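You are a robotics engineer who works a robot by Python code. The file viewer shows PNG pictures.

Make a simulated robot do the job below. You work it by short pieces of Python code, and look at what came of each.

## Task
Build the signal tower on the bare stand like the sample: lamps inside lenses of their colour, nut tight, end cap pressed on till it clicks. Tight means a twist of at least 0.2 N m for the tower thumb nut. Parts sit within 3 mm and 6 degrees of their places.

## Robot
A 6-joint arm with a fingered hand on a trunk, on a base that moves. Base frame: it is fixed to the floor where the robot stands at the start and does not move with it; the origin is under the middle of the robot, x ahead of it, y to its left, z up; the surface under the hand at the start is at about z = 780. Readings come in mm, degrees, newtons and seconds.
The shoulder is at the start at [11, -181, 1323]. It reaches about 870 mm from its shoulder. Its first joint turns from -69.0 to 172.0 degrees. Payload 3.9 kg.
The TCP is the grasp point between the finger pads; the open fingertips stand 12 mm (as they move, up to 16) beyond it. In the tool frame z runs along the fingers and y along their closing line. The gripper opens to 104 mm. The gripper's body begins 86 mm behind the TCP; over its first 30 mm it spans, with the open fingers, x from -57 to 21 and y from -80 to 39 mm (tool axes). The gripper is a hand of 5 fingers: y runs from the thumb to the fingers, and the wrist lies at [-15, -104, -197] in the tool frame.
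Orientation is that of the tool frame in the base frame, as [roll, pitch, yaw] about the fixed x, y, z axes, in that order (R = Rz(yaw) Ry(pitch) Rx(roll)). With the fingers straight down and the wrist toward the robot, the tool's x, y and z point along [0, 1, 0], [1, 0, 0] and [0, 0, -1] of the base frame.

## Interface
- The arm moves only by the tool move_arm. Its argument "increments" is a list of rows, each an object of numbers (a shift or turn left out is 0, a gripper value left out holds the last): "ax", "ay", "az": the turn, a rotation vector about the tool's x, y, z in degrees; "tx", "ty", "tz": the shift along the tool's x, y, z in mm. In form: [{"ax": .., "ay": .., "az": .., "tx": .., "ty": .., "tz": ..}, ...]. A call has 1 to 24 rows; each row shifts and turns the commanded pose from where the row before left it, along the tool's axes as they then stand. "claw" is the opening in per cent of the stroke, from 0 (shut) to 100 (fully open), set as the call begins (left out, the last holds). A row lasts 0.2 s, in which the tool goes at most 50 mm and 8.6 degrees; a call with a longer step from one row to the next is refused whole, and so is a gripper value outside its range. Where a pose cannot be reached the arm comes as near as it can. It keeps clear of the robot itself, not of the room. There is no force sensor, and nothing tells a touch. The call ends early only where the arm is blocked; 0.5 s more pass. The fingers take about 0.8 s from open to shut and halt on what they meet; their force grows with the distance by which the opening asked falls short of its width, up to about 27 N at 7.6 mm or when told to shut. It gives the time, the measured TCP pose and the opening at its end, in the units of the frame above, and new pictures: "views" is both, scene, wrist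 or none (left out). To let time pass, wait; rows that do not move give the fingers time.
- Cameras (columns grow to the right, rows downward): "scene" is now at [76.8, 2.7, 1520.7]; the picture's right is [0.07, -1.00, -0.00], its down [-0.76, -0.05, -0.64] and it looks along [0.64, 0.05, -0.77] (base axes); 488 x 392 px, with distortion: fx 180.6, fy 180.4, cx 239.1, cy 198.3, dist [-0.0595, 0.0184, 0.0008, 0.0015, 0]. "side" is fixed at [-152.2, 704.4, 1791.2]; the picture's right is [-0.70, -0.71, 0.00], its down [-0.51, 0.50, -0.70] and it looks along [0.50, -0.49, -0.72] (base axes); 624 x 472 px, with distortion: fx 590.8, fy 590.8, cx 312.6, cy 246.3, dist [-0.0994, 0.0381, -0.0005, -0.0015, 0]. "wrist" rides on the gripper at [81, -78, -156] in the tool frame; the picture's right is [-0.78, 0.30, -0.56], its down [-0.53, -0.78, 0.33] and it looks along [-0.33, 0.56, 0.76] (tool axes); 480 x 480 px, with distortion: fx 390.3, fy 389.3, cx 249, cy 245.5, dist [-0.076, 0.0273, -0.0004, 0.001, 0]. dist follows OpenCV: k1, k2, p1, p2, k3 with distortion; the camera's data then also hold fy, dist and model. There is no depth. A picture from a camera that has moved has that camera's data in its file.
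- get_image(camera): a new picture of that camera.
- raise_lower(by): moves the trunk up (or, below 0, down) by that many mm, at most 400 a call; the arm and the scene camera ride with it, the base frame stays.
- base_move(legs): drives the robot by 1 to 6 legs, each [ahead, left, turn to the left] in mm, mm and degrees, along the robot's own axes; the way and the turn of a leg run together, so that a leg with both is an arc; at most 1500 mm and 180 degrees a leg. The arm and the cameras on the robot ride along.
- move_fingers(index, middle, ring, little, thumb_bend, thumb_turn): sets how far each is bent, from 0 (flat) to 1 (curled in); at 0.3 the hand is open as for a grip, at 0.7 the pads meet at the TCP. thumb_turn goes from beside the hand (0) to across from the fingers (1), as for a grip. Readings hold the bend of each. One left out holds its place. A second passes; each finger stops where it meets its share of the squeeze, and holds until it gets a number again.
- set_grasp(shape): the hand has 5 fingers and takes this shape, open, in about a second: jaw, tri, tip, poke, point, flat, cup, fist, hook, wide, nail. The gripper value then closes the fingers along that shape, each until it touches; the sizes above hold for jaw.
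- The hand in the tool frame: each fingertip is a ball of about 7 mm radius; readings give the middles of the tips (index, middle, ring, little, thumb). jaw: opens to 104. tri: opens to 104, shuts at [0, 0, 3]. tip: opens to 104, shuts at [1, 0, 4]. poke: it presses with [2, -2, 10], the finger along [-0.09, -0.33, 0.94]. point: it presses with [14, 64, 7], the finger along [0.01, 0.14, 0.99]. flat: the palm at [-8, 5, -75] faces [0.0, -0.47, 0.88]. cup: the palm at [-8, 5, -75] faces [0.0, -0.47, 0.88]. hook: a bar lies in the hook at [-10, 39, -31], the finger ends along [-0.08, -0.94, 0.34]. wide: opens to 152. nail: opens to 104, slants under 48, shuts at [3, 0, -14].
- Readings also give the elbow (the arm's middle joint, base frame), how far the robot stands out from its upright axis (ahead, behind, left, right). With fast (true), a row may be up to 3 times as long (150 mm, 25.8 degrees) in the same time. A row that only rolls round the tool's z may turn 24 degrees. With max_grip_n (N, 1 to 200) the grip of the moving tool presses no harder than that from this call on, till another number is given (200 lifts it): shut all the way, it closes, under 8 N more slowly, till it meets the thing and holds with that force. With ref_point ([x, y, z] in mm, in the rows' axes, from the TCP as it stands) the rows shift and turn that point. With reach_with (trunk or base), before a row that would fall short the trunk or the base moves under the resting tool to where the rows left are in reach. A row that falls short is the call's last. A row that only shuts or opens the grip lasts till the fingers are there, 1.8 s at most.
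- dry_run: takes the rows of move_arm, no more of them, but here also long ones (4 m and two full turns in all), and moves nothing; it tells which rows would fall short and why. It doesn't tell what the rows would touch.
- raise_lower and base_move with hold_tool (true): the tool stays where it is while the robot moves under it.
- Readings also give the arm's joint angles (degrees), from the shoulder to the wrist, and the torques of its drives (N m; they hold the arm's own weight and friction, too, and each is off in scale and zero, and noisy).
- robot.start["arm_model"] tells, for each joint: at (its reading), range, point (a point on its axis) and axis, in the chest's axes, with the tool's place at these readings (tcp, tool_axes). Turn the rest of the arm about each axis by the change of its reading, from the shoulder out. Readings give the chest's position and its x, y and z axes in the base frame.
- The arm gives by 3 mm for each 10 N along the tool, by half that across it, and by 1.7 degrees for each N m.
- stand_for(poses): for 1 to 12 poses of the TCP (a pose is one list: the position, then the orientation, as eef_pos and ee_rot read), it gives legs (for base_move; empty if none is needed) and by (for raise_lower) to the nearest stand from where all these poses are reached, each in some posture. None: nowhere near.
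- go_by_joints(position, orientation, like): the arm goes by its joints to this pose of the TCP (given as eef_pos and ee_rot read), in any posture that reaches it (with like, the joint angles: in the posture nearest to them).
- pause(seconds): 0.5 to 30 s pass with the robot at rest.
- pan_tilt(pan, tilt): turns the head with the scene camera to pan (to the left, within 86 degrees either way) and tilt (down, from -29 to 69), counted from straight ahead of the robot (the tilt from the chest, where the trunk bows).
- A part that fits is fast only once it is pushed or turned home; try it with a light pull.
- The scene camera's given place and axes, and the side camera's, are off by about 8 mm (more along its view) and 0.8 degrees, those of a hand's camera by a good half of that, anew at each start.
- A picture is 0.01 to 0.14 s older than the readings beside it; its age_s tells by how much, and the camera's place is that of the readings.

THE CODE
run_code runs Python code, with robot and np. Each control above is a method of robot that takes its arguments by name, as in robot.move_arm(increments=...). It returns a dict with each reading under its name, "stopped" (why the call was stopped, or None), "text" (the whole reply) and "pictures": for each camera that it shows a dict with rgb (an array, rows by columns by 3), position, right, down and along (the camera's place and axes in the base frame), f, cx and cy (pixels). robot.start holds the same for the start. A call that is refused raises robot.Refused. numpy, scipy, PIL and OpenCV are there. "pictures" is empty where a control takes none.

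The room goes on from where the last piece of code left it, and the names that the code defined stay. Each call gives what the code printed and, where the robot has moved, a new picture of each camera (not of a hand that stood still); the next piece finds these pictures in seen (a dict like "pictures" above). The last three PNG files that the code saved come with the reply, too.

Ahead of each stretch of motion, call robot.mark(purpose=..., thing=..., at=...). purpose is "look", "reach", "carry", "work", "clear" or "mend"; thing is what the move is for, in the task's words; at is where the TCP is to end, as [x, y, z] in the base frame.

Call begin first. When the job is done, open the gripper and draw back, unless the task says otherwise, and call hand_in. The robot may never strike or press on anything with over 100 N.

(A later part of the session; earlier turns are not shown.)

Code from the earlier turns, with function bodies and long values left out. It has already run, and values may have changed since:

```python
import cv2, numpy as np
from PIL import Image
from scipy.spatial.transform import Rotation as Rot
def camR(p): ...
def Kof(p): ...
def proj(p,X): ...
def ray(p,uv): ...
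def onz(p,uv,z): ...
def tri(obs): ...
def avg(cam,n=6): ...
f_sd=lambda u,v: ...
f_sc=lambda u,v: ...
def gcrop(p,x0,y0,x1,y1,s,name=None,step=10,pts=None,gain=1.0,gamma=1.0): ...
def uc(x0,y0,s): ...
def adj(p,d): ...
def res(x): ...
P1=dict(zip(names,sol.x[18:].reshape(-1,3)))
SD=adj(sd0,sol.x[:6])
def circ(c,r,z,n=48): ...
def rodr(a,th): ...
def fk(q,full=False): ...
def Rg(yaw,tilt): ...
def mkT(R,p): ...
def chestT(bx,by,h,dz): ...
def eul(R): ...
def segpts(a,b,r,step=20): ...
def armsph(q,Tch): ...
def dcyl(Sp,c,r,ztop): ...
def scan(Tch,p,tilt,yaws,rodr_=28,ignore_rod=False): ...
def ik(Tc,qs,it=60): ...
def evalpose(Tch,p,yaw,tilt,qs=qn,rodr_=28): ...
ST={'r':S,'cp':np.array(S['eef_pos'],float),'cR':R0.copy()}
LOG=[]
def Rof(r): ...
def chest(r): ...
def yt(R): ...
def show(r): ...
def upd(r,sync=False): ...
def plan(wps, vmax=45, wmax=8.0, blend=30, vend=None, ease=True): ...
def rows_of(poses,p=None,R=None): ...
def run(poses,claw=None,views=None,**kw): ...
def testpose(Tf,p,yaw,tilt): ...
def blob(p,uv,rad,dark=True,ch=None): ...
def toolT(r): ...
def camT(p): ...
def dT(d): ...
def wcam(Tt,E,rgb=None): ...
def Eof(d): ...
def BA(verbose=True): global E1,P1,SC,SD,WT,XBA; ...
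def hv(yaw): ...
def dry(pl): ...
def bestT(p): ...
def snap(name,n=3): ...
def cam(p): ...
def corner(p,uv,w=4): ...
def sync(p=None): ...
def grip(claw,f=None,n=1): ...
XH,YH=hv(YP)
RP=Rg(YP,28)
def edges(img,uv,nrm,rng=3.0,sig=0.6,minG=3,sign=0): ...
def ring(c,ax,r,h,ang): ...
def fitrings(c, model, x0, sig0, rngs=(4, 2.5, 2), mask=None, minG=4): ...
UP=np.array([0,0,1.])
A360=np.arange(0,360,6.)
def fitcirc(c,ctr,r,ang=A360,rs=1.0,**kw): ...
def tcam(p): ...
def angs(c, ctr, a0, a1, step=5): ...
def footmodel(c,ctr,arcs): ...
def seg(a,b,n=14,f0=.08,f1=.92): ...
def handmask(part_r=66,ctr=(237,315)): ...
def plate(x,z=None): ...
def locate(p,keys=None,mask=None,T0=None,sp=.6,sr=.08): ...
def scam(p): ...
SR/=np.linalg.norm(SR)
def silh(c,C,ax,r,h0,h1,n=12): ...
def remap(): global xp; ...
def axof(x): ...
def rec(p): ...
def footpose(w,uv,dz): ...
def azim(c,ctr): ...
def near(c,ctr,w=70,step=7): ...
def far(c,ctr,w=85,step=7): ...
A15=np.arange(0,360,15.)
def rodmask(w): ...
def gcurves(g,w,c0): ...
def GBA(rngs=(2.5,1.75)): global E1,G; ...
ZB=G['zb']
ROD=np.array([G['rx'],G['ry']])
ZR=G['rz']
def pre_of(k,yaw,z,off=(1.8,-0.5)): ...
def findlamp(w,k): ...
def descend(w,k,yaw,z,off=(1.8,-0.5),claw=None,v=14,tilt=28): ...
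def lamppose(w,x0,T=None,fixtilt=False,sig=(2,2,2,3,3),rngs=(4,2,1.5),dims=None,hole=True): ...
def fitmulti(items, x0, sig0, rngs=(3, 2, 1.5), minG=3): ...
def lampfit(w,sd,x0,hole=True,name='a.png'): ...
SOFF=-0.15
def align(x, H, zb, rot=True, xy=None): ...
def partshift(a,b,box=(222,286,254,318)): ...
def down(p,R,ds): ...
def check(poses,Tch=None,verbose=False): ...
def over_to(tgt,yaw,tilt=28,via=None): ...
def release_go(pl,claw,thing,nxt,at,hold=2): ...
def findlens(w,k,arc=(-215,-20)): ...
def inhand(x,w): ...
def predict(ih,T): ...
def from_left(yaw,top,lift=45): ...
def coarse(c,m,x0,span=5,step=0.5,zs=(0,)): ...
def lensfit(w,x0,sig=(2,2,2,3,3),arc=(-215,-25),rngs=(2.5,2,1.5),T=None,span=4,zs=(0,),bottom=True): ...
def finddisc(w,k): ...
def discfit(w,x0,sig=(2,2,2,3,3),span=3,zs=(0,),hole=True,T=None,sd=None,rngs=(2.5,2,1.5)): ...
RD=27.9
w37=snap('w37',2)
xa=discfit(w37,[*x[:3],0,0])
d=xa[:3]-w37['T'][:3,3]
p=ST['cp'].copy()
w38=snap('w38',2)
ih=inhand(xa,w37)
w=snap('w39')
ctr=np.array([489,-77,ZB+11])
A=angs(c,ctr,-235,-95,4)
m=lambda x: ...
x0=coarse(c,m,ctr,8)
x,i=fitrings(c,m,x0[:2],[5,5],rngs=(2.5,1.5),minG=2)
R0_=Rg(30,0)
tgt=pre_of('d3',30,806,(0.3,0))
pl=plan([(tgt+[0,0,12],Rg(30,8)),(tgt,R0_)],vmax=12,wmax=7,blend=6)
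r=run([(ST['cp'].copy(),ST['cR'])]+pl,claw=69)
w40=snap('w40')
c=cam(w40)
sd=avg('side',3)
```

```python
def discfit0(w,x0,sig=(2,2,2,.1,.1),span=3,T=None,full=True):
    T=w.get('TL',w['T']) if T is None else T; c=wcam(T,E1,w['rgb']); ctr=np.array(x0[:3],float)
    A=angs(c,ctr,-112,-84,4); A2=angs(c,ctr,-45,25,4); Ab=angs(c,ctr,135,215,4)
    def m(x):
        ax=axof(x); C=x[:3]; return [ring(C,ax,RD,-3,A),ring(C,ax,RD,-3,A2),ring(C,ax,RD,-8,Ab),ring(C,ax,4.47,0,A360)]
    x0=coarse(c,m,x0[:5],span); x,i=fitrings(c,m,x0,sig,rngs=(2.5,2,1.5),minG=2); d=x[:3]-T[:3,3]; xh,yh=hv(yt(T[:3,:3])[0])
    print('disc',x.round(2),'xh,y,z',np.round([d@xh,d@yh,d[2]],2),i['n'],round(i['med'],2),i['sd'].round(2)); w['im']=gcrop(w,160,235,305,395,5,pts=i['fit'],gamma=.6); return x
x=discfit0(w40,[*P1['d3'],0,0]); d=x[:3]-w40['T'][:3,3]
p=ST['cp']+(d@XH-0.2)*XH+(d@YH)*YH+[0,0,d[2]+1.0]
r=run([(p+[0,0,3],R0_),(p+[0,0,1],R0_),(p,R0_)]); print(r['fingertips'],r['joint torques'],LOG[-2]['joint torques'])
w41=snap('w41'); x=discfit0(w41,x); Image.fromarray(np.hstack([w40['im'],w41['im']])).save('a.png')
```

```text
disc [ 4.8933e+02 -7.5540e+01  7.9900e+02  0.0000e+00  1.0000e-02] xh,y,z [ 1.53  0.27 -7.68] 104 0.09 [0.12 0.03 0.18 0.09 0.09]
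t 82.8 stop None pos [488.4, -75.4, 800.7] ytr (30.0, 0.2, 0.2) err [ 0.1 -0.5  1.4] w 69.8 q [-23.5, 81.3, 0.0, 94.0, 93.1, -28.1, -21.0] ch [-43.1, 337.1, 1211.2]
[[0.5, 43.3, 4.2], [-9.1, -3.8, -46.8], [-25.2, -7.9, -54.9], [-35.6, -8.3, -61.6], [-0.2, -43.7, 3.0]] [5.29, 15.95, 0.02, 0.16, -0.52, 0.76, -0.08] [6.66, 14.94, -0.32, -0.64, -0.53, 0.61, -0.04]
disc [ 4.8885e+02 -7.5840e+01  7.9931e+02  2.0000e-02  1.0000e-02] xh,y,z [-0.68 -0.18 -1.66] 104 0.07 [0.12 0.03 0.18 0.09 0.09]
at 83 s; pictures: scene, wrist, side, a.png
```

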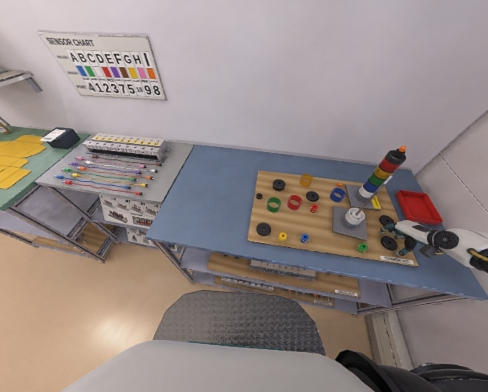

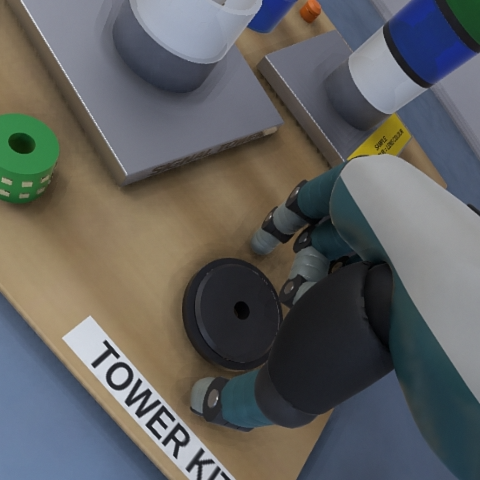

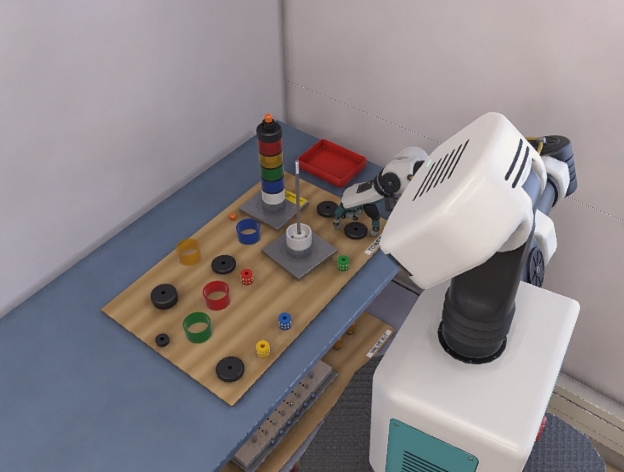

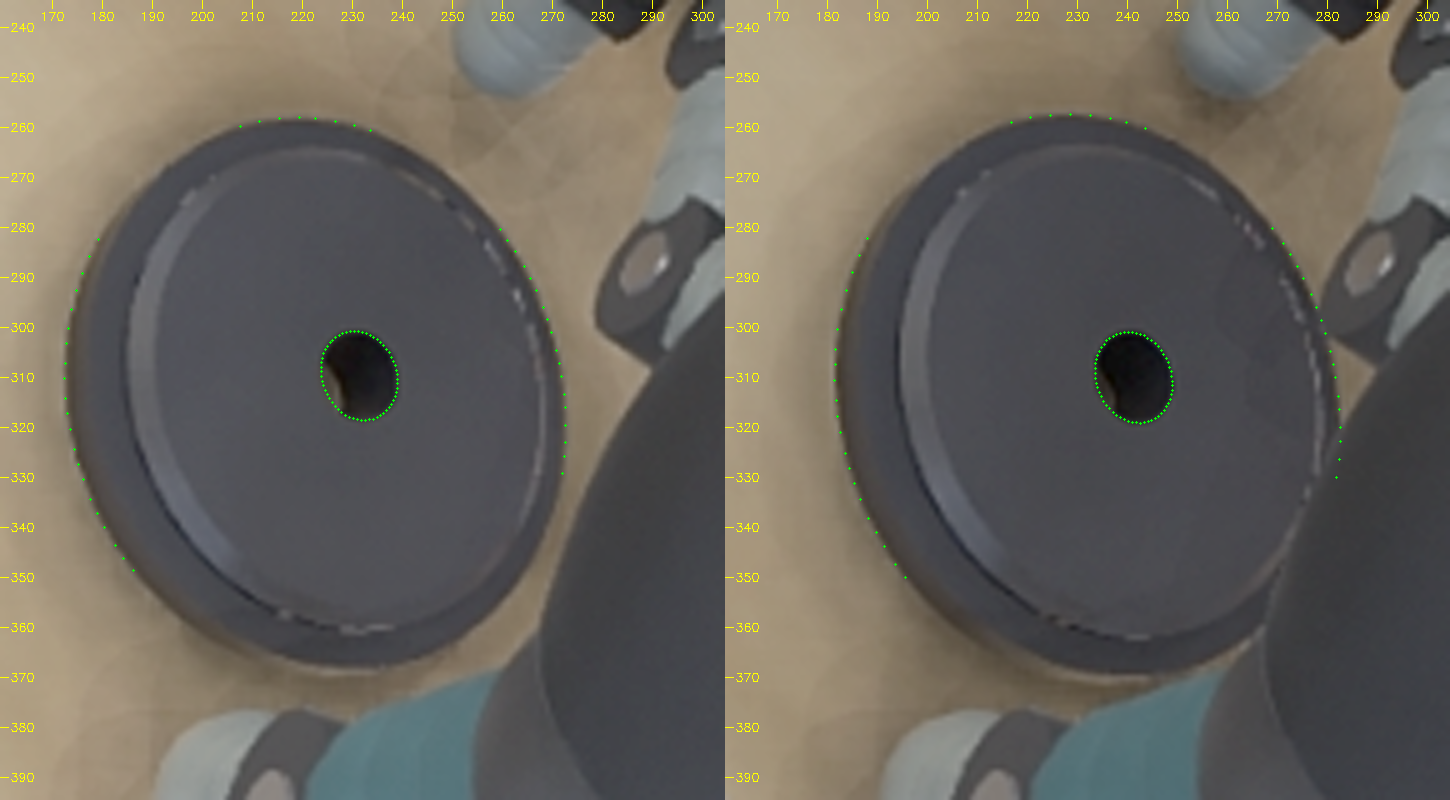

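```python
p=ST['cp']-0.8*XH+[0,0,-1.3]
r=run([(p,R0_)]); print(r['fingertips'],r['joint torques'])
w42=snap('w42'); x=discfit0(w42,x)
print(partshift(w41,w42,(186,372,226,420)),partshift(w41,w42,(246,225,280,258)))
```

```text
t 83.3 stop None pos [490.3, -75.6, 800.1] ytr (30.0, 0.1, 0.2) err [1.6 0.  2.1] w 70.1 q [-22.1, 79.8, 0.0, 93.6, 91.9, -29.6, -21.3] ch [-43.9, 337.6, 1210.6]
[[0.5, 43.3, 4.2], [-9.1, -3.8, -46.8], [-25.2, -7.9, -54.9], [-35.6, -8.3, -61.6], [-0.2, -43.7, 3.0]] [4.71, 14.2, -0.31, -0.43, -0.48, 0.42, 0.0]
disc [ 4.8983e+02 -7.5790e+01  7.9956e+02  4.0000e-02 -1.0000e-02] xh,y,z [-0.13 -0.58 -0.47] 104 0.08 [0.12 0.03 0.18 0.09 0.09]
shift px [-0.09  0.09] 0.992
shift px [ 0.21 -0.21] 0.99
[-0.09341451  0.09262405] [ 0.21192345 -0.20856404]
at 83 s; pictures: scene, wrist, side
```

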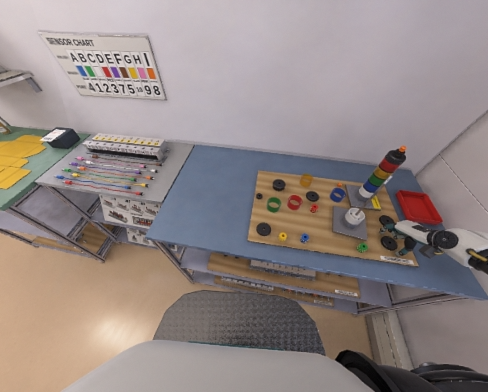

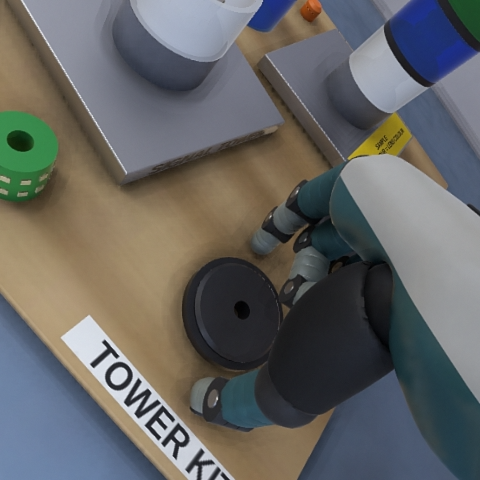

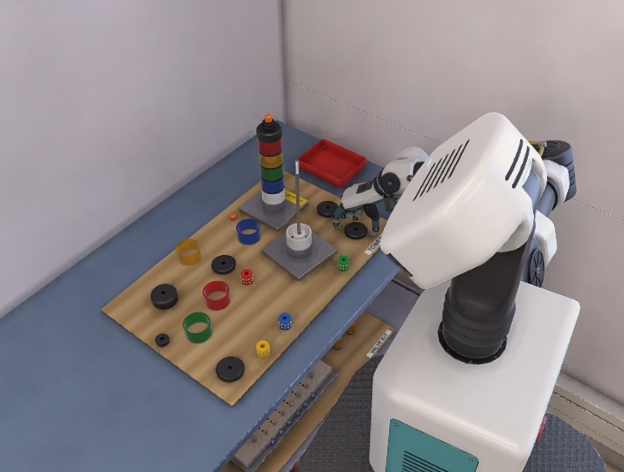

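```python
run([(ST['cp']+[0,0,0.4],R0_)])
r=grip(0,7); w43=snap('w43',2); xa=discfit0(w43,x,sig=(2,2,2,3,3)); Image.fromarray(w43['im']).save('a.png')
```

```text
t 83.6 stop None pos [490.0, -75.9, 800.2] ytr (30.0, 0.2, 0.1) err [ 1.3 -0.3  1.8] w 70.1 q [-22.3, 80.0, 0.0, 93.5, 92.3, -29.4, -21.4] ch [-43.8, 337.7, 1210.6]
t 84.4 stop None pos [488.8, -75.5, 800.0] ytr (30.0, 0.2, 0.2) err [0.1 0.1 1.6] w 56.9 q [-22.4, 80.1, 0.0, 93.6, 92.4, -29.3, -21.4] ch [-43.9, 337.7, 1210.6]
[0.49, 0.93, 0.95, 0.96, 0.47, 1.0] [[-0.2, 33.7, 3.7], [-9.1, -3.8, -46.8], [-25.2, -7.9, -54.9], [-35.6, -8.3, -61.6], [-0.2, -36.9, 3.1]]
disc [ 4.8863e+02 -7.5340e+01  7.9908e+02  1.4000e-01 -1.6000e-01] xh,y,z [ 0.25 -0.33 -0.92] 103 0.08 [0.16 0.04 0.26 0.23 0.26]
at 84 s; pictures: scene, wrist, side, a.png
```

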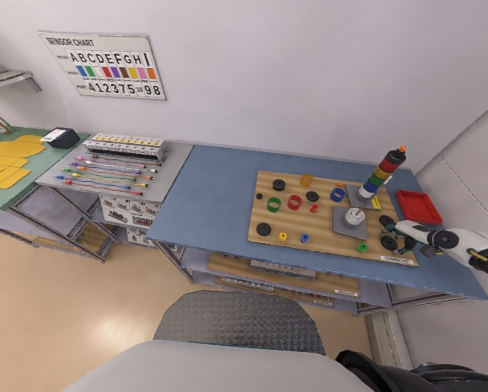

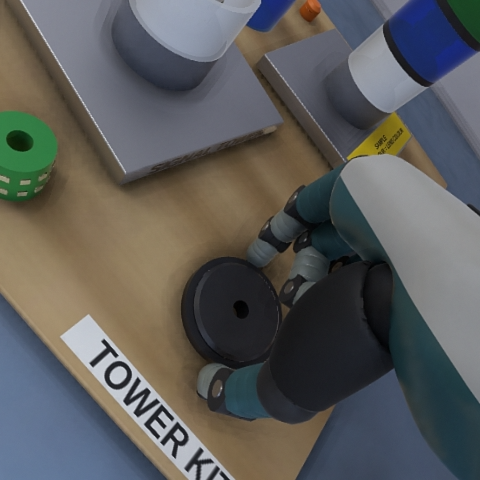

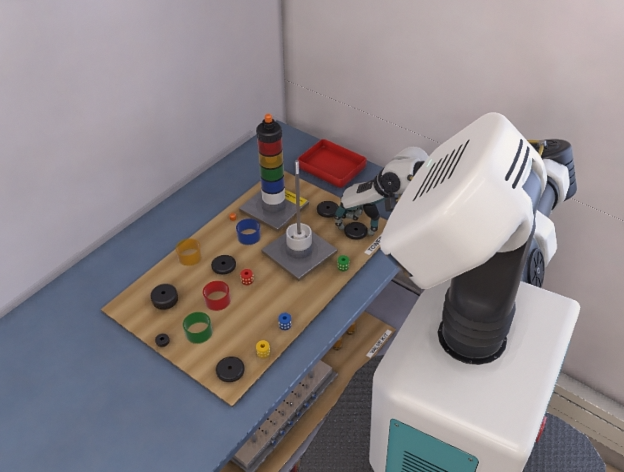

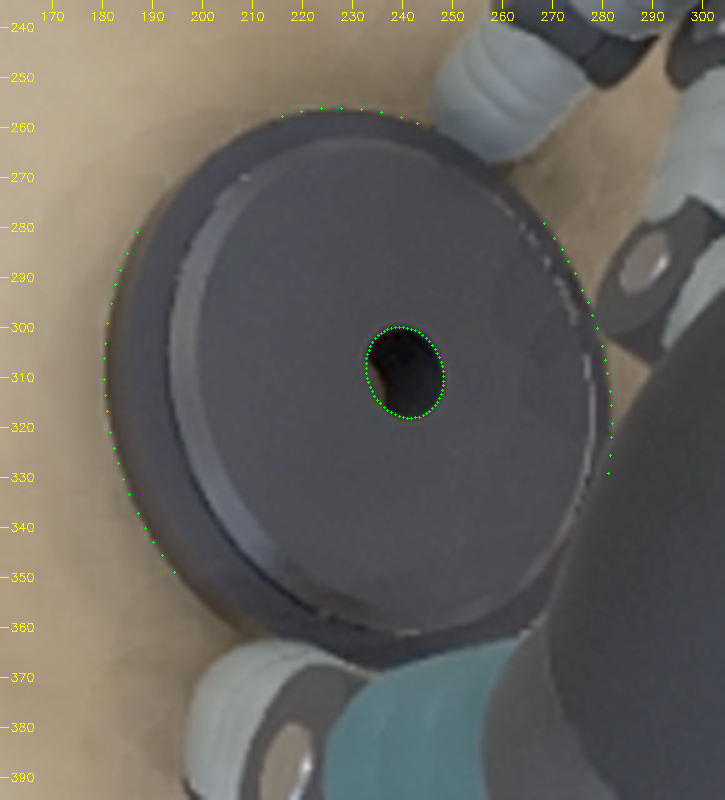

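```python
robot.mark(purpose='carry',thing='black divider disc onto the white lens',at=[float(ROD[0]),float(ROD[1]),868])
PV=np.array([0,0,3.4])
def pivot(yaw,t1=32,extra=1.2,n=7,t0=0):
    pv=ST['cp']+ST['cR']@PV; out=[]
    for s in np.linspace(0,1,n+1):
        s=s*s*(3-2*s)*0.5+0.5*s; t=t0+(t1-t0)*s; R=Rg(yaw,t); out.append((pv+[0,0,(2.3+extra)*np.sin(np.radians(t))/np.sin(np.radians(t1))]-R@PV,R))
    return out
pl=pivot(30); check(pl); dry(pl); r=run(pl); print(r['fingertips'])
w44=snap('w44',2); xb=discfit(w44,[*xa[:2],xa[2]+2,2.5,-4],sig=(2,2,2,8,8),span=4,zs=(0,-2,2))
sd=avg('side',3); Image.fromarray(np.hstack([w44['im'],gcrop(sd,325,200,385,250,16,gamma=.7)])).save('a.png')
```

```text
rows 8 ikerr 0.0 margin/rod/tower/sample/armz [ 31.  93.  69. 121. 897.] q2 56.0 80.0 dqmax 9.0 qend [ 25.  56.   0.  46.  98. -84. -44.]
t 86.5 stop None pos [489.4, -78.0, 801.3] ytr (30.1, 32.0, -0.0) err [-0.2 -0.8 -0.1] w 48.8 q [23.4, 57.1, 0.0, 48.8, 99.6, -82.7, -43.4] ch [-42.8, 338.3, 1211.1]
[[0.3, 31.4, 3.9], [-7.9, -2.8, -58.4], [-25.5, -4.7, -64.5], [-36.2, -6.1, -70.2], [-0.1, -33.6, 3.1]]
disc [ 4.8769e+02 -7.6240e+01  8.0079e+02  1.0600e+00 -4.3200e+00 -5.0000e-01] rel [-2.04  1.57 -1.08] 105 0.09 [0.07 0.08 0.23 0.25 0.25 0.7 ] bottom-rod [ -47.17 -142.67  789.83] tilt xh,y -4.27 -1.24
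at 86 s; pictures: scene, wrist, side, a.png
```

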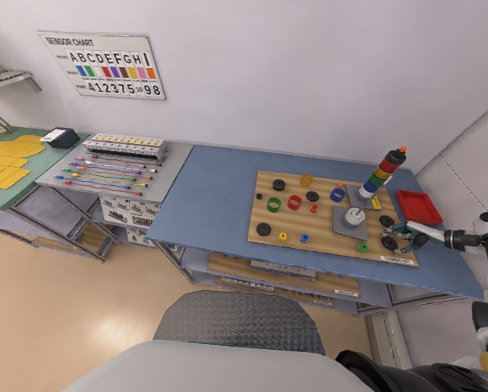

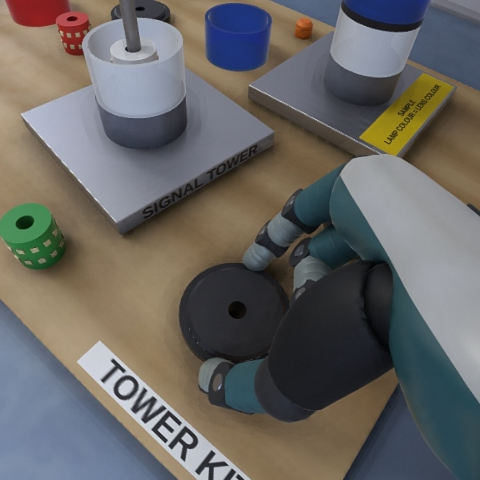

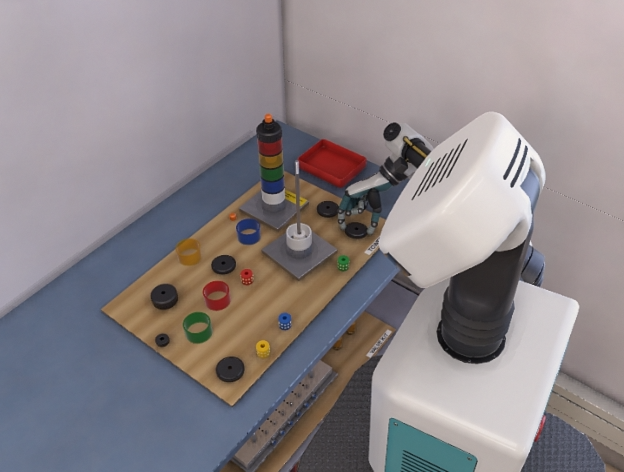

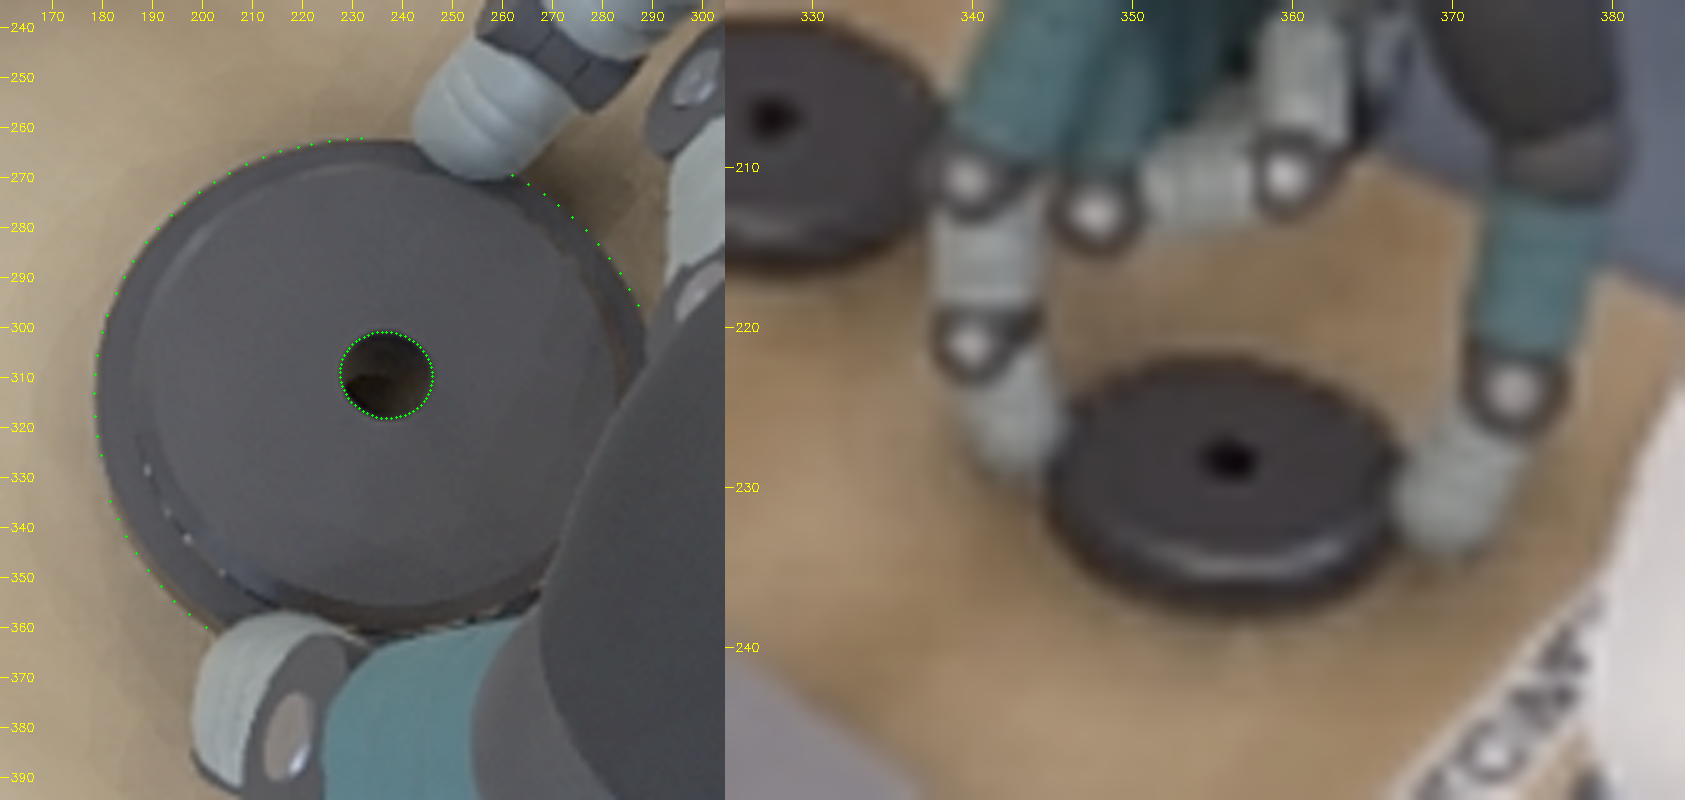

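```python
p=ST['cp'].copy(); r=run([(p+[0,0,d],Rg(30,t)) for d,t in ((2,31),(7,29.5),(13,28.3),(16,28))],max_grip_n=4); print(r['fingertips'])
w45=snap('w45',2); ih=inhand(xb,w44); xc=discfit(w45,predict(ih,w45['T']),sig=(2,2,2,6,6),zs=(0,-2))
sd=avg('side',3); Image.fromarray(np.hstack([w45['im'],gcrop(sd,325,195,385,245,16,gamma=.7)])).save('a.png')
```

```text
t 87.6 stop None pos [489.4, -77.4, 817.8] ytr (30.04, 28.1, -0.26) err [-0.2 -0.2  0.4] w 49.6 q [14.9, 61.9, 0.0, 60.3, 103.9, -76.2, -38.5] ch [-43.2, 338.1, 1211.1]
[[0.3, 31.4, 3.9], [-8.8, -3.3, -56.5], [-25.1, -5.1, -63.3], [-35.4, -7.0, -68.9], [-0.2, -34.4, 2.8]]
disc [ 4.8791e+02 -7.6590e+01  8.1556e+02  2.4200e+00 -1.3600e+00 -5.0000e-01] rel [-1.38  1.   -2.66] 77 0.23 [0.11 0.1  0.37 0.47 0.35 0.7 ] bottom-rod [ -47.21 -143.59  804.57] tilt xh,y -2.38 1.42
at 88 s; pictures: scene, wrist, side, a.png
```

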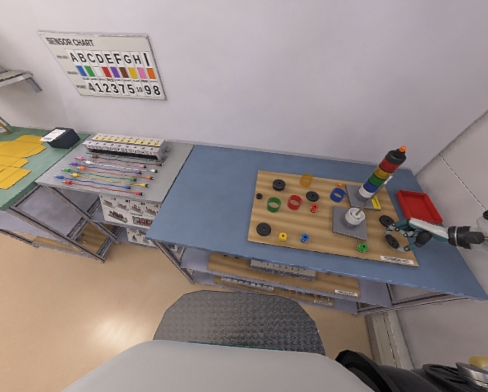

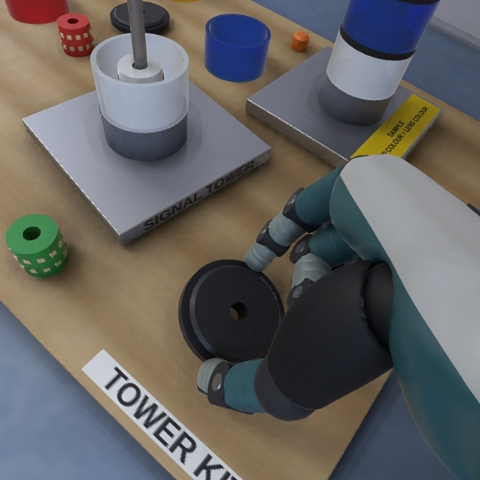

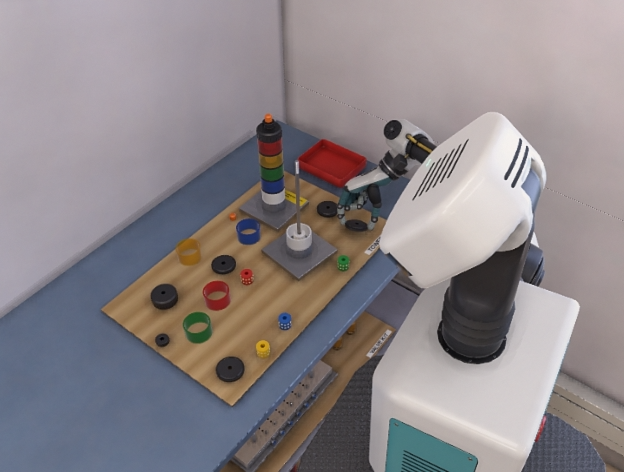

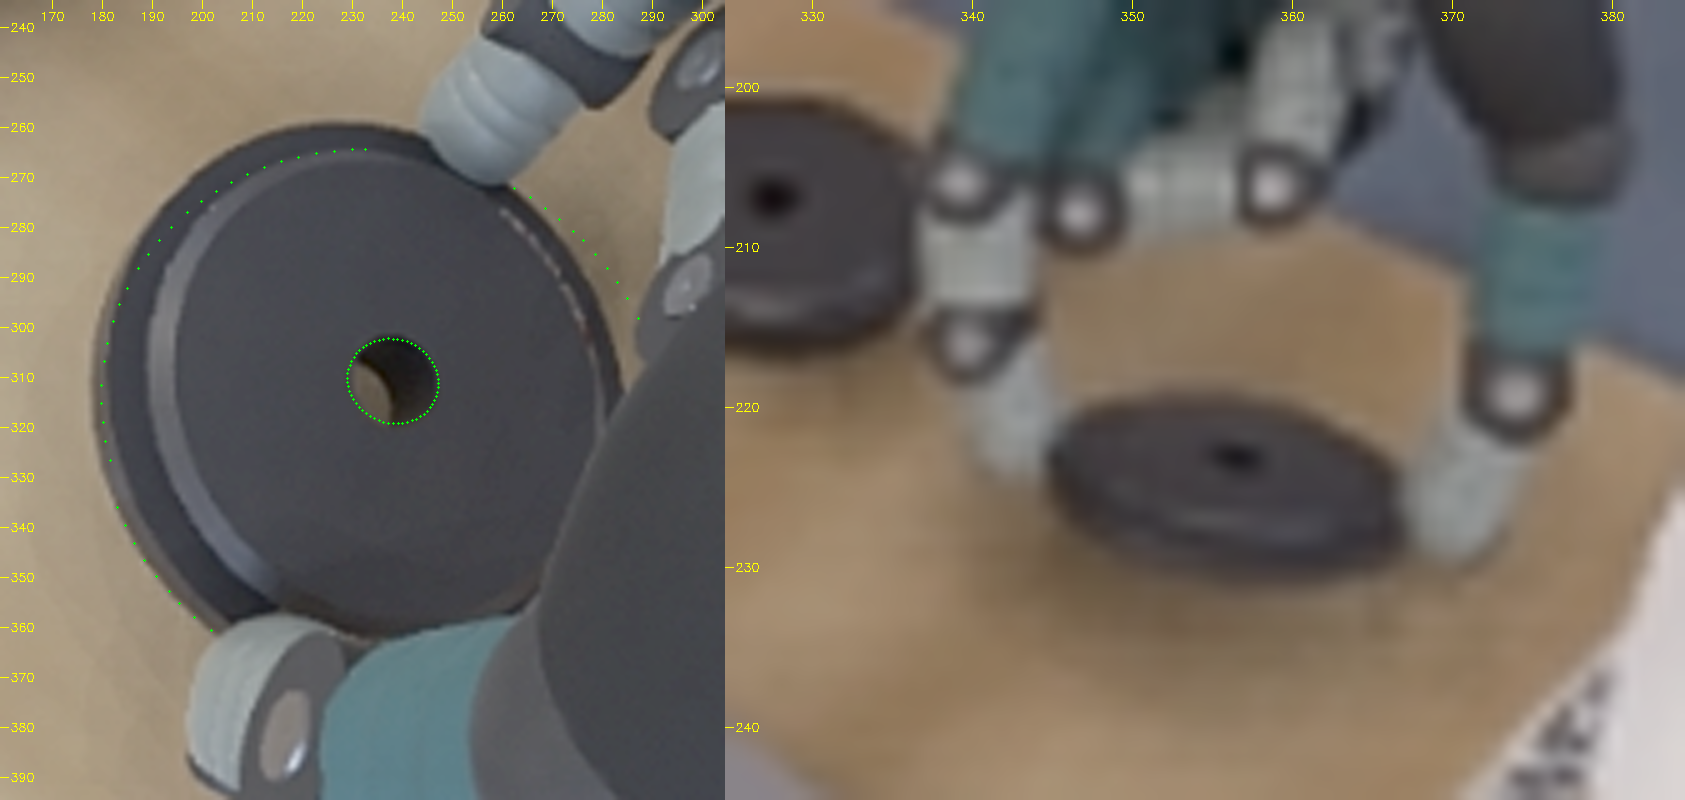

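```python
def discfit1(w,x0,sig=(2,2,2,6,6),span=3,T=None,zs=(0,),sd=None,hole=True):
    T=w.get('TL',w['T']) if T is None else T; c=wcam(T,E1,w['rgb']); ctr=np.array(x0[:3],float); ax0=axof(x0)
    def an(a0,a1,st=4):
        A=np.arange(0,360,1.); u=proj(c,ring(ctr,ax0,25,0,A))-proj(c,ctr); d=np.degrees(np.arctan2(u[:,1],u[:,0]))
        return np.degrees(np.unwrap(np.radians([A[np.abs((d-a+180)%360-180).argmin()] for a in np.arange(a0,a1+.1,st)])))
    A=an(-112,-88); A2=an(-48,-4); Ab=an(132,205); As=an(125,235)
    def m(x):
        ax=axof(x); C=x[:3]; return [ring(C,ax,RD,-3,A),ring(C,ax,RD,-3,A2),ring(C,ax,RD,-8,Ab),ring(C,ax,22.5,0,As)]+([ring(C,ax,4.47,0,A360)] if hole else [])
    x0=coarse(c,m,x0[:5],span,zs=zs); items=[(c,m,.3,1)]
    if sd is not None:
        cs=scam(sd); An=near(cs,ctr,50,5); Af=far(cs,ctr,45,6)
        def ms(x):
            ax=axof(x); C=x[:3]+x[5]*np.array(SD['down'])+SOFF*SR; return [ring(C,ax,RD,-8,An)]
        items.append((cs,ms,.3,.6))
    x,i=fitmulti(items,[*x0,-0.5],[*sig,.7],rngs=(3,2,1.5),minG=2); ax=axof(x); b=x[:3]-11*ax; xh,yh=hv(yt(T[:3,:3])[0]); d=x[:3]-T[:3,3]
    print('disc',x.round(2),'xh,y,z',np.round([d@xh,d@yh,d[2]],2),i['n'],round(i['med']*.3,2),i['sd'].round(2),'bottom-rod',(b-np.r_[ROD,0]).round(2),'tilt xh,y',np.degrees(np.arcsin(ax@xh)).round(2),np.degrees(ax@yh).round(2))
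    w['im']=gcrop(w,160,235,305,395,5,pts=proj(c,np.vstack(m(x))),gamma=.6)
    if sd is not None:
        u=proj(cs,x[:3])[0].astype(int); w['im']=np.hstack([w['im'],gcrop(sd,u[0]-25,u[1]-20,u[0]+25,u[1]+30,16,gamma=.6,pts=proj(cs,np.vstack(ms(x))))])
    return x
ih0=inhand(xa,w43); xc=discfit1(w45,predict(ih0,w45['T'])); xc=discfit1(w45,xc); Image.fromarray(w45['im']).save('a.png')
Tch=chest(ST['r'])
for y in (30,40,45,50,55,60,70):
    s=''
    for z,t in ((1072,0),(1072,6),(1040,6),(1000,22),(868,22)):
        e=evalpose(Tch,[*ROD,z],y,t,np.array([35,60,0,90,90,-85,0.])); s+=' | '+(str(e[0][[0,1,3,4,5,6]].round().astype(int))+' s%d'%e[3] if e else 'none')
    print(y,s)
```

```text
disc [ 4.8778e+02 -7.6850e+01  8.1629e+02  9.1100e+00 -1.8890e+01 -5.0000e-01] xh,y,z [ 1.4  -0.94 -1.94] 125 0.08 [0.08 0.08 0.25 0.21 0.29 0.7 ] bottom-rod [ -48.53 -140.59  806.  ] tilt xh,y -20.62 -1.75
disc [ 4.8780e+02 -7.6840e+01  8.1623e+02  9.0800e+00 -1.8910e+01 -5.0000e-01] xh,y,z [ 1.4  -0.91 -1.99] 125 0.08 [0.08 0.08 0.25 0.21 0.28 0.7 ] bottom-rod [ -48.5  -140.57  805.94] tilt xh,y -20.62 -1.79
30  | [ 30  65 113  72 -88   9] s87 | [ 31  66 110  78 -87   9] s82 | [ 24  68 110  78 -80   8] s73 | [ 22  66  99  92 -76   3] s58 | [ 14  55  91  83 -70  -9] s58
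40  | [ 33  64 109  78 -90  -3] s87 | [ 35  63 105  82 -92  -3] s82 | [ 29  64 106  82 -86  -4] s73 | [ 30  60  92  91 -88  -8] s53 | [ 22  51  84  84 -80 -21] s53
45  | [ 35  63 107  80 -91  -9] s87 | [ 38  61 102  84 -95  -9] s82 | [ 32  62 103  84 -89 -10] s74 | [ 34  57  89  91 -94 -13] s52 | [ 25  49  81  84 -85 -26] s52
50  | [ 36  61 105  82 -94 -14] s89 | [ 40  59 100  85 -98 -14] s84 | [ 34  60 101  85 -93 -16] s75 | [ 38  54  85  90 -99 -18] s51 | [ 29  47  77  83 -91 -32] s51
55  | [ 39  60 103  84 -97 -19] s90 | [  42   57   97   86 -102  -19] s85 | [ 37  58  98  86 -97 -21] s77 | [  42   51   81   88 -105  -23] s51 | [ 33  45  73  81 -95 -37] s51
60  | [  41   58  100   85 -100  -25] s92 | [  45   55   94   86 -105  -24] s87 | [  40   56   95   86 -101  -26] s79 | [  45   49   78   87 -110  -28] s51 | [  36   43   68   79 -100  -43] s51
70  | [  45   54   95   87 -107  -34] s98 | [  50   51   89   86 -113  -33] s93 | [  45   52   89   86 -109  -36] s85 | [  52   44   70   82 -119  -38] s49 | [  44   39   59   73 -109  -54] s44
at 88 s; pictures: a.png
```

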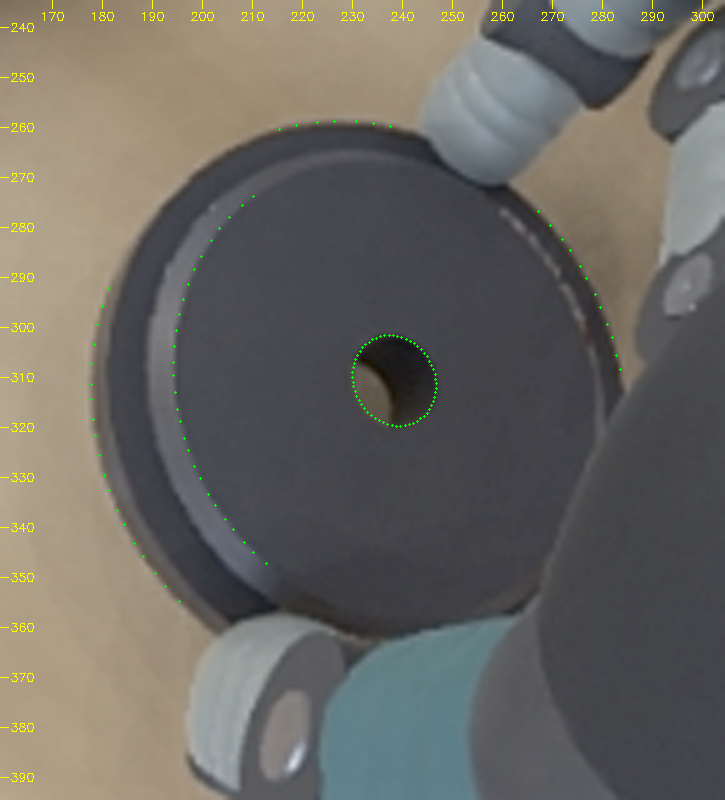

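```python
def tl(ih): return ih[0].round(2),np.degrees(np.arcsin(ih[1][:2])).round(2)
ih1=inhand(xc,w45); print(tl(ih0),tl(ih1))
pl=plan([([505,-62,818],Rg(40,6))],vmax=8,wmax=4.5); check(pl); dry(pl); r=run(pl); print(r['fingertips'])
w46=snap('w46',2); xd=discfit1(w46,predict(ih1,w46['T'])); xd=discfit1(w46,xd); ih2=inhand(xd,w46); print(tl(ih2))
Image.fromarray(np.hstack([w45['im'],w46['im']])).save('a.png')
```

```text
(array([ 0.25, -0.33,  0.92]), array([-0.06,  0.28])) (array([ 0.29, -0.9 ,  2.42]), array([ 7.55, -2.03]))
rows 6 ikerr 0.0 margin/rod/tower/sample/armz [ 41.  76.  52. 103. 927.] q2 62.0 67.0 dqmax 5.0 qend [  1.  67.   0.  82.  95. -58. -40.]
t 89.3 stop None pos [505.1, -63.6, 818.4] ytr (40.08, 5.9, 0.2) err [ 0.1 -1.6  0.4] w 49.5 q [0.4, 67.8, 0.0, 82.9, 95.6, -57.3, -39.4] ch [-43.9, 337.9, 1210.3]
[[0.3, 31.4, 3.9], [-8.8, -3.3, -56.5], [-24.9, -5.8, -62.3], [-35.4, -7.0, -68.9], [-0.2, -34.4, 2.8]]
disc [ 5.0415e+02 -6.3550e+01  8.1648e+02 -2.4000e+00 -4.3000e-01 -5.0000e-01] xh,y,z [ 0.64 -1.15 -2.  ] 126 0.1 [0.13 0.03 0.24 0.19 0.29 0.7 ] bottom-rod [ -30.05 -130.73  805.49] tilt xh,y 1.22 -2.11
disc [ 5.0415e+02 -6.3550e+01  8.1649e+02 -2.3900e+00 -4.4000e-01 -5.0000e-01] xh,y,z [ 0.64 -1.15 -2.  ] 126 0.09 [0.13 0.03 0.24 0.19 0.29 0.7 ] bottom-rod [ -30.05 -130.73  805.5 ] tilt xh,y 1.2 -2.12
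(array([ 0.43, -1.16,  2.05]), array([ 7.13, -1.98]))
at 89 s; pictures: scene, wrist, side, a.png
```

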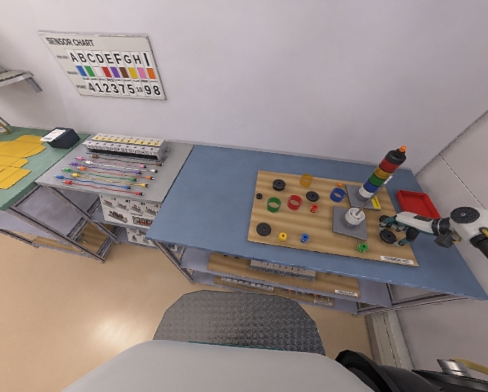

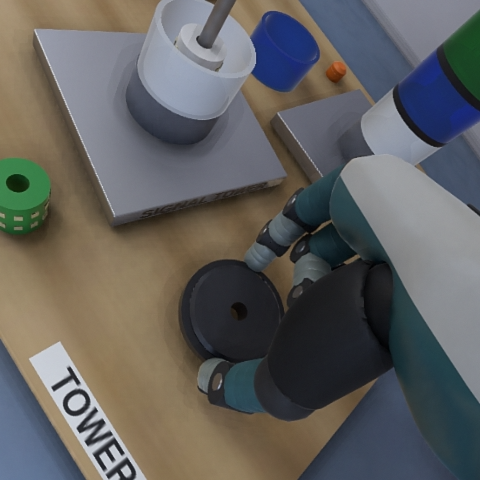

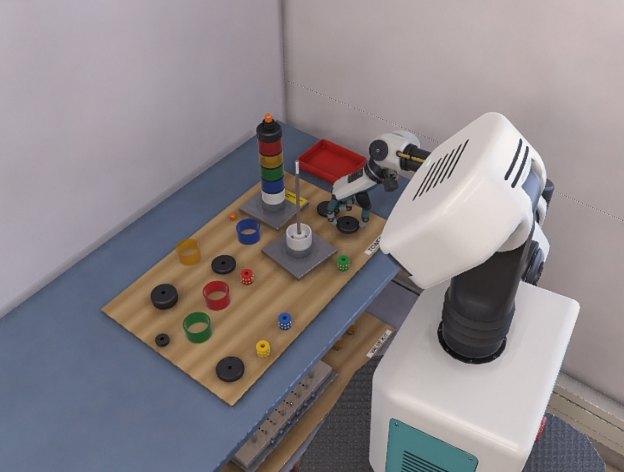

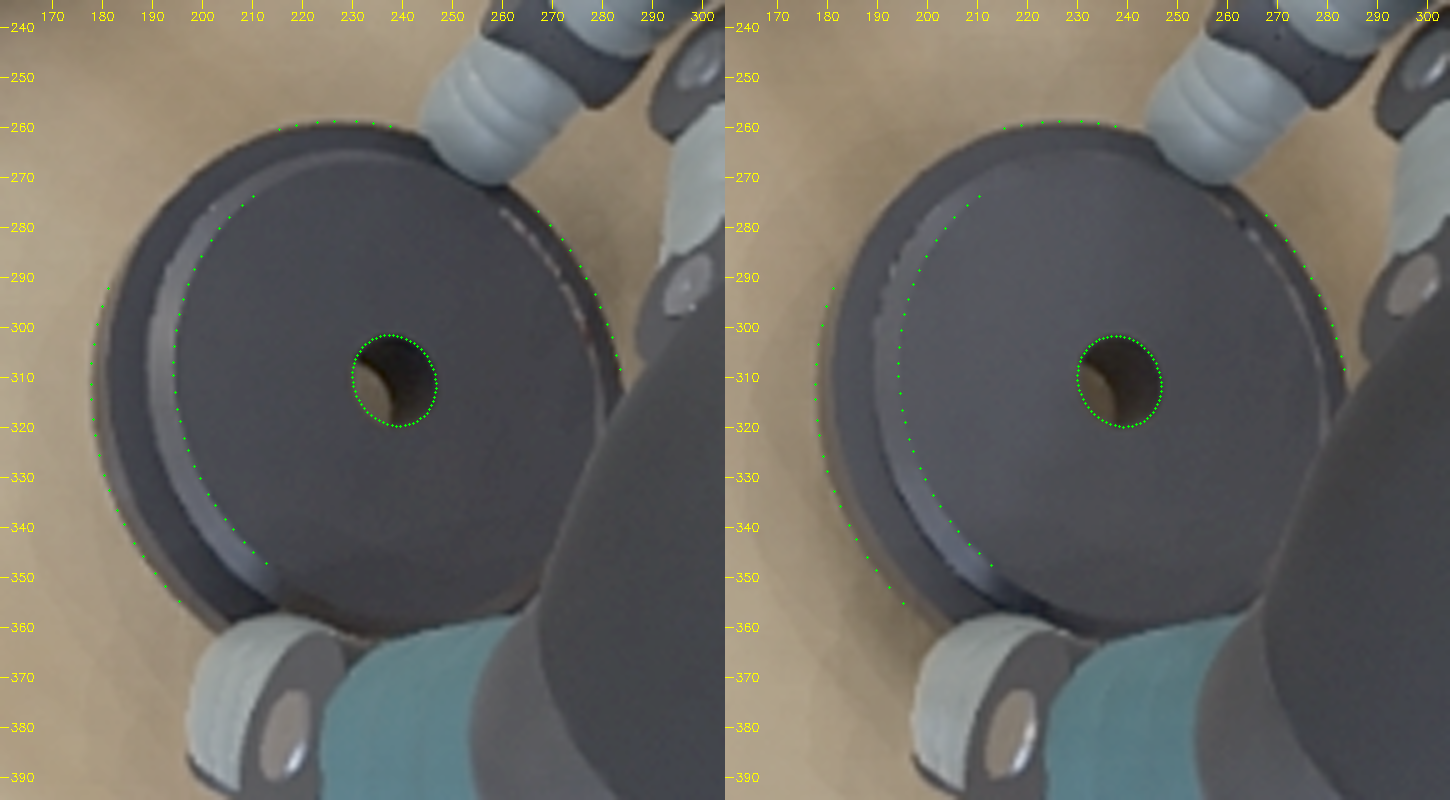

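```python
def levelR(ih,yaw):
    R=Rg(yaw,0); a=R@ih[1]; k=np.cross(a,UP); return Rot.from_rotvec(k/np.linalg.norm(k)*np.arcsin(np.linalg.norm(k))).as_matrix()@R
RD_=levelR(ih2,35); print(yt(RD_))
hov=np.r_[ROD,ZR+11+5]-RD_@ih2[0]-[0.3,0.4,0.5]; p=ST['cp'].copy()
wps=[(p+[8,8,40],Rg(40,7),25),([540,-20,900],Rg(38,7),40),([555,5,1000],RD_,40),(hov+[18,-52,12],RD_,35),(hov+[2,-6,7],RD_,20),(hov,RD_,8)]
pl=plan(wps,blend=12); check(pl,verbose=True); dry(pl)
r=run(pl); print(r['fingertips'])
w47=snap('w47'); sd47=avg('side',4); T=locate(w47,mask=handmask(66,(232,312))); rec(w47)
x=discfit1(w47,predict(ih2,T),sd=sd47); print(tl(inhand(x,w47))); Image.fromarray(w47['im']).save('a.png')
gcrop(w47,0,100,340,480,3,'b.png',pts=np.vstack([w47['li']['pts'],proj(wcam(T,E1),np.vstack(silh(wcam(T,E1),np.r_[ROD,860],UP,3.85,0,150)))]),step=20)
```

```text
(35.12, 7.13, -1.98)
[508. -59. 833.] (40.0, 6.37, -0.0) [  2.  69.   0.  83.  96. -59. -38.] [  0.  56.  74.  51.  99. 970.]
[513. -54. 855.] (39.93, 6.9, 0.0) [  3.  70.   0.  85.  97. -60. -36.] [  0.  55.  70.  47.  93. 992.]
[526. -37. 879.] (39.01, 7.0, -0.0) [  7.  69.   0.  87.  92. -63. -30.] [   0.   52.   58.   38.   76. 1017.]
[541. -18. 908.] (37.79, 7.01, -0.16) [ 13.  66.   0.  89.  87. -69. -24.] [   0.   46.   49.   48.   59. 1026.]
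[547.  -9. 944.] (36.74, 7.07, -0.86) [ 18.  67.   0.  92.  85. -73. -18.] [   0.   42.   47.   79.   53. 1032.]
[552.  -0. 980.] (35.7, 7.11, -1.58) [ 24.  65.   0.  93.  82. -80. -14.] [   0.   35.   46.  113.   48. 1032.]
[ 555.    7. 1014.] (35.12, 7.13, -1.98) [ 30.  63.   0.  94.  80. -86. -11.] [   0.   29.   46.  146.   46. 1034.]
[ 554.   11. 1047.] (35.12, 7.13, -1.98) [ 36.  63.   0.  94.  80. -92.  -9.] [   0.   23.   43.  178.   48. 1041.]
[ 554.   15. 1077.] (35.12, 7.13, -1.98) [ 42.  61.   0.  94.  78. -97.  -7.] [   0.   18.   44.  207.   60. 1046.]
[ 548.   31. 1082.] (35.12, 7.13, -1.98) [ 41.  61.   0.  97.  78. -98.  -4.] [   0.   17.   38.  211.   68. 1044.]
[ 542.   49. 1081.] (35.12, 7.13, -1.98) [ 40.  60.   0. 101.  79. -97.  -1.] [   0.   18.   34.  208.   74. 1040.]
[ 538.   62. 1077.] (35.12, 7.13, -1.98) [ 38.  60.   0. 104.  78. -96.   1.] [   0.   19.   35.  204.   79. 1036.]
[ 536.   67. 1072.] (35.12, 7.13, -1.98) [ 37.  60.   0. 105.  78. -95.   2.] [   0.   20.   35.  199.   80. 1033.]
rows 13 ikerr 0.0 margin/rod/tower/sample/armz [ 17.  34.  38.  46. 970.] q2 60.0 70.0 dqmax 7.0 qend [ 37.  60.   0. 105.  78. -95.   2.]
t 93.2 stop None pos [537.1, 68.6, 1071.4] ytr (35.06, 7.2, -2.08) err [ 1.3  1.6 -0.9] w 0.1 q [37.4, 59.5, 0.0, 105.4, 77.4, -96.1, 2.7] ch [-42.7, 338.8, 1212.1]
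[[2.1, 4.4, 4.5], [-8.7, -4.3, -49.1], [-25.0, -6.9, -56.8], [-36.2, -8.3, -63.4], [0.0, -7.0, 2.5]]
locate [-0.11  0.59 -0.11  0.01  0.02 -0.03] n 264 med 0.08 sd [0.21 0.15 0.16] -> [ 537.61   68.36 1071.93]
bias [ 535.8   67.  1072.3] [ 1.86  1.36 -0.33] rot [ 0.03  0.2  -0.06] [10.53, 11.08, -0.23, 2.73, -0.43, 0.68, 0.02]
disc [ 530.67   64.8  1076.16    3.38   -1.93    4.54] xh,y,z [ 1.07 -7.73  4.23] 62 0.27 [0.25 0.07 0.56 0.38 0.86 0.54] bottom-rod [  -4.64   -2.09 1065.18] tilt xh,y -3.51 1.66
(array([ 1.56, -7.88, -3.77]), array([ 3.76, -0.46]))
at 93 s; pictures: scene, wrist, side, a.png, b.png
```

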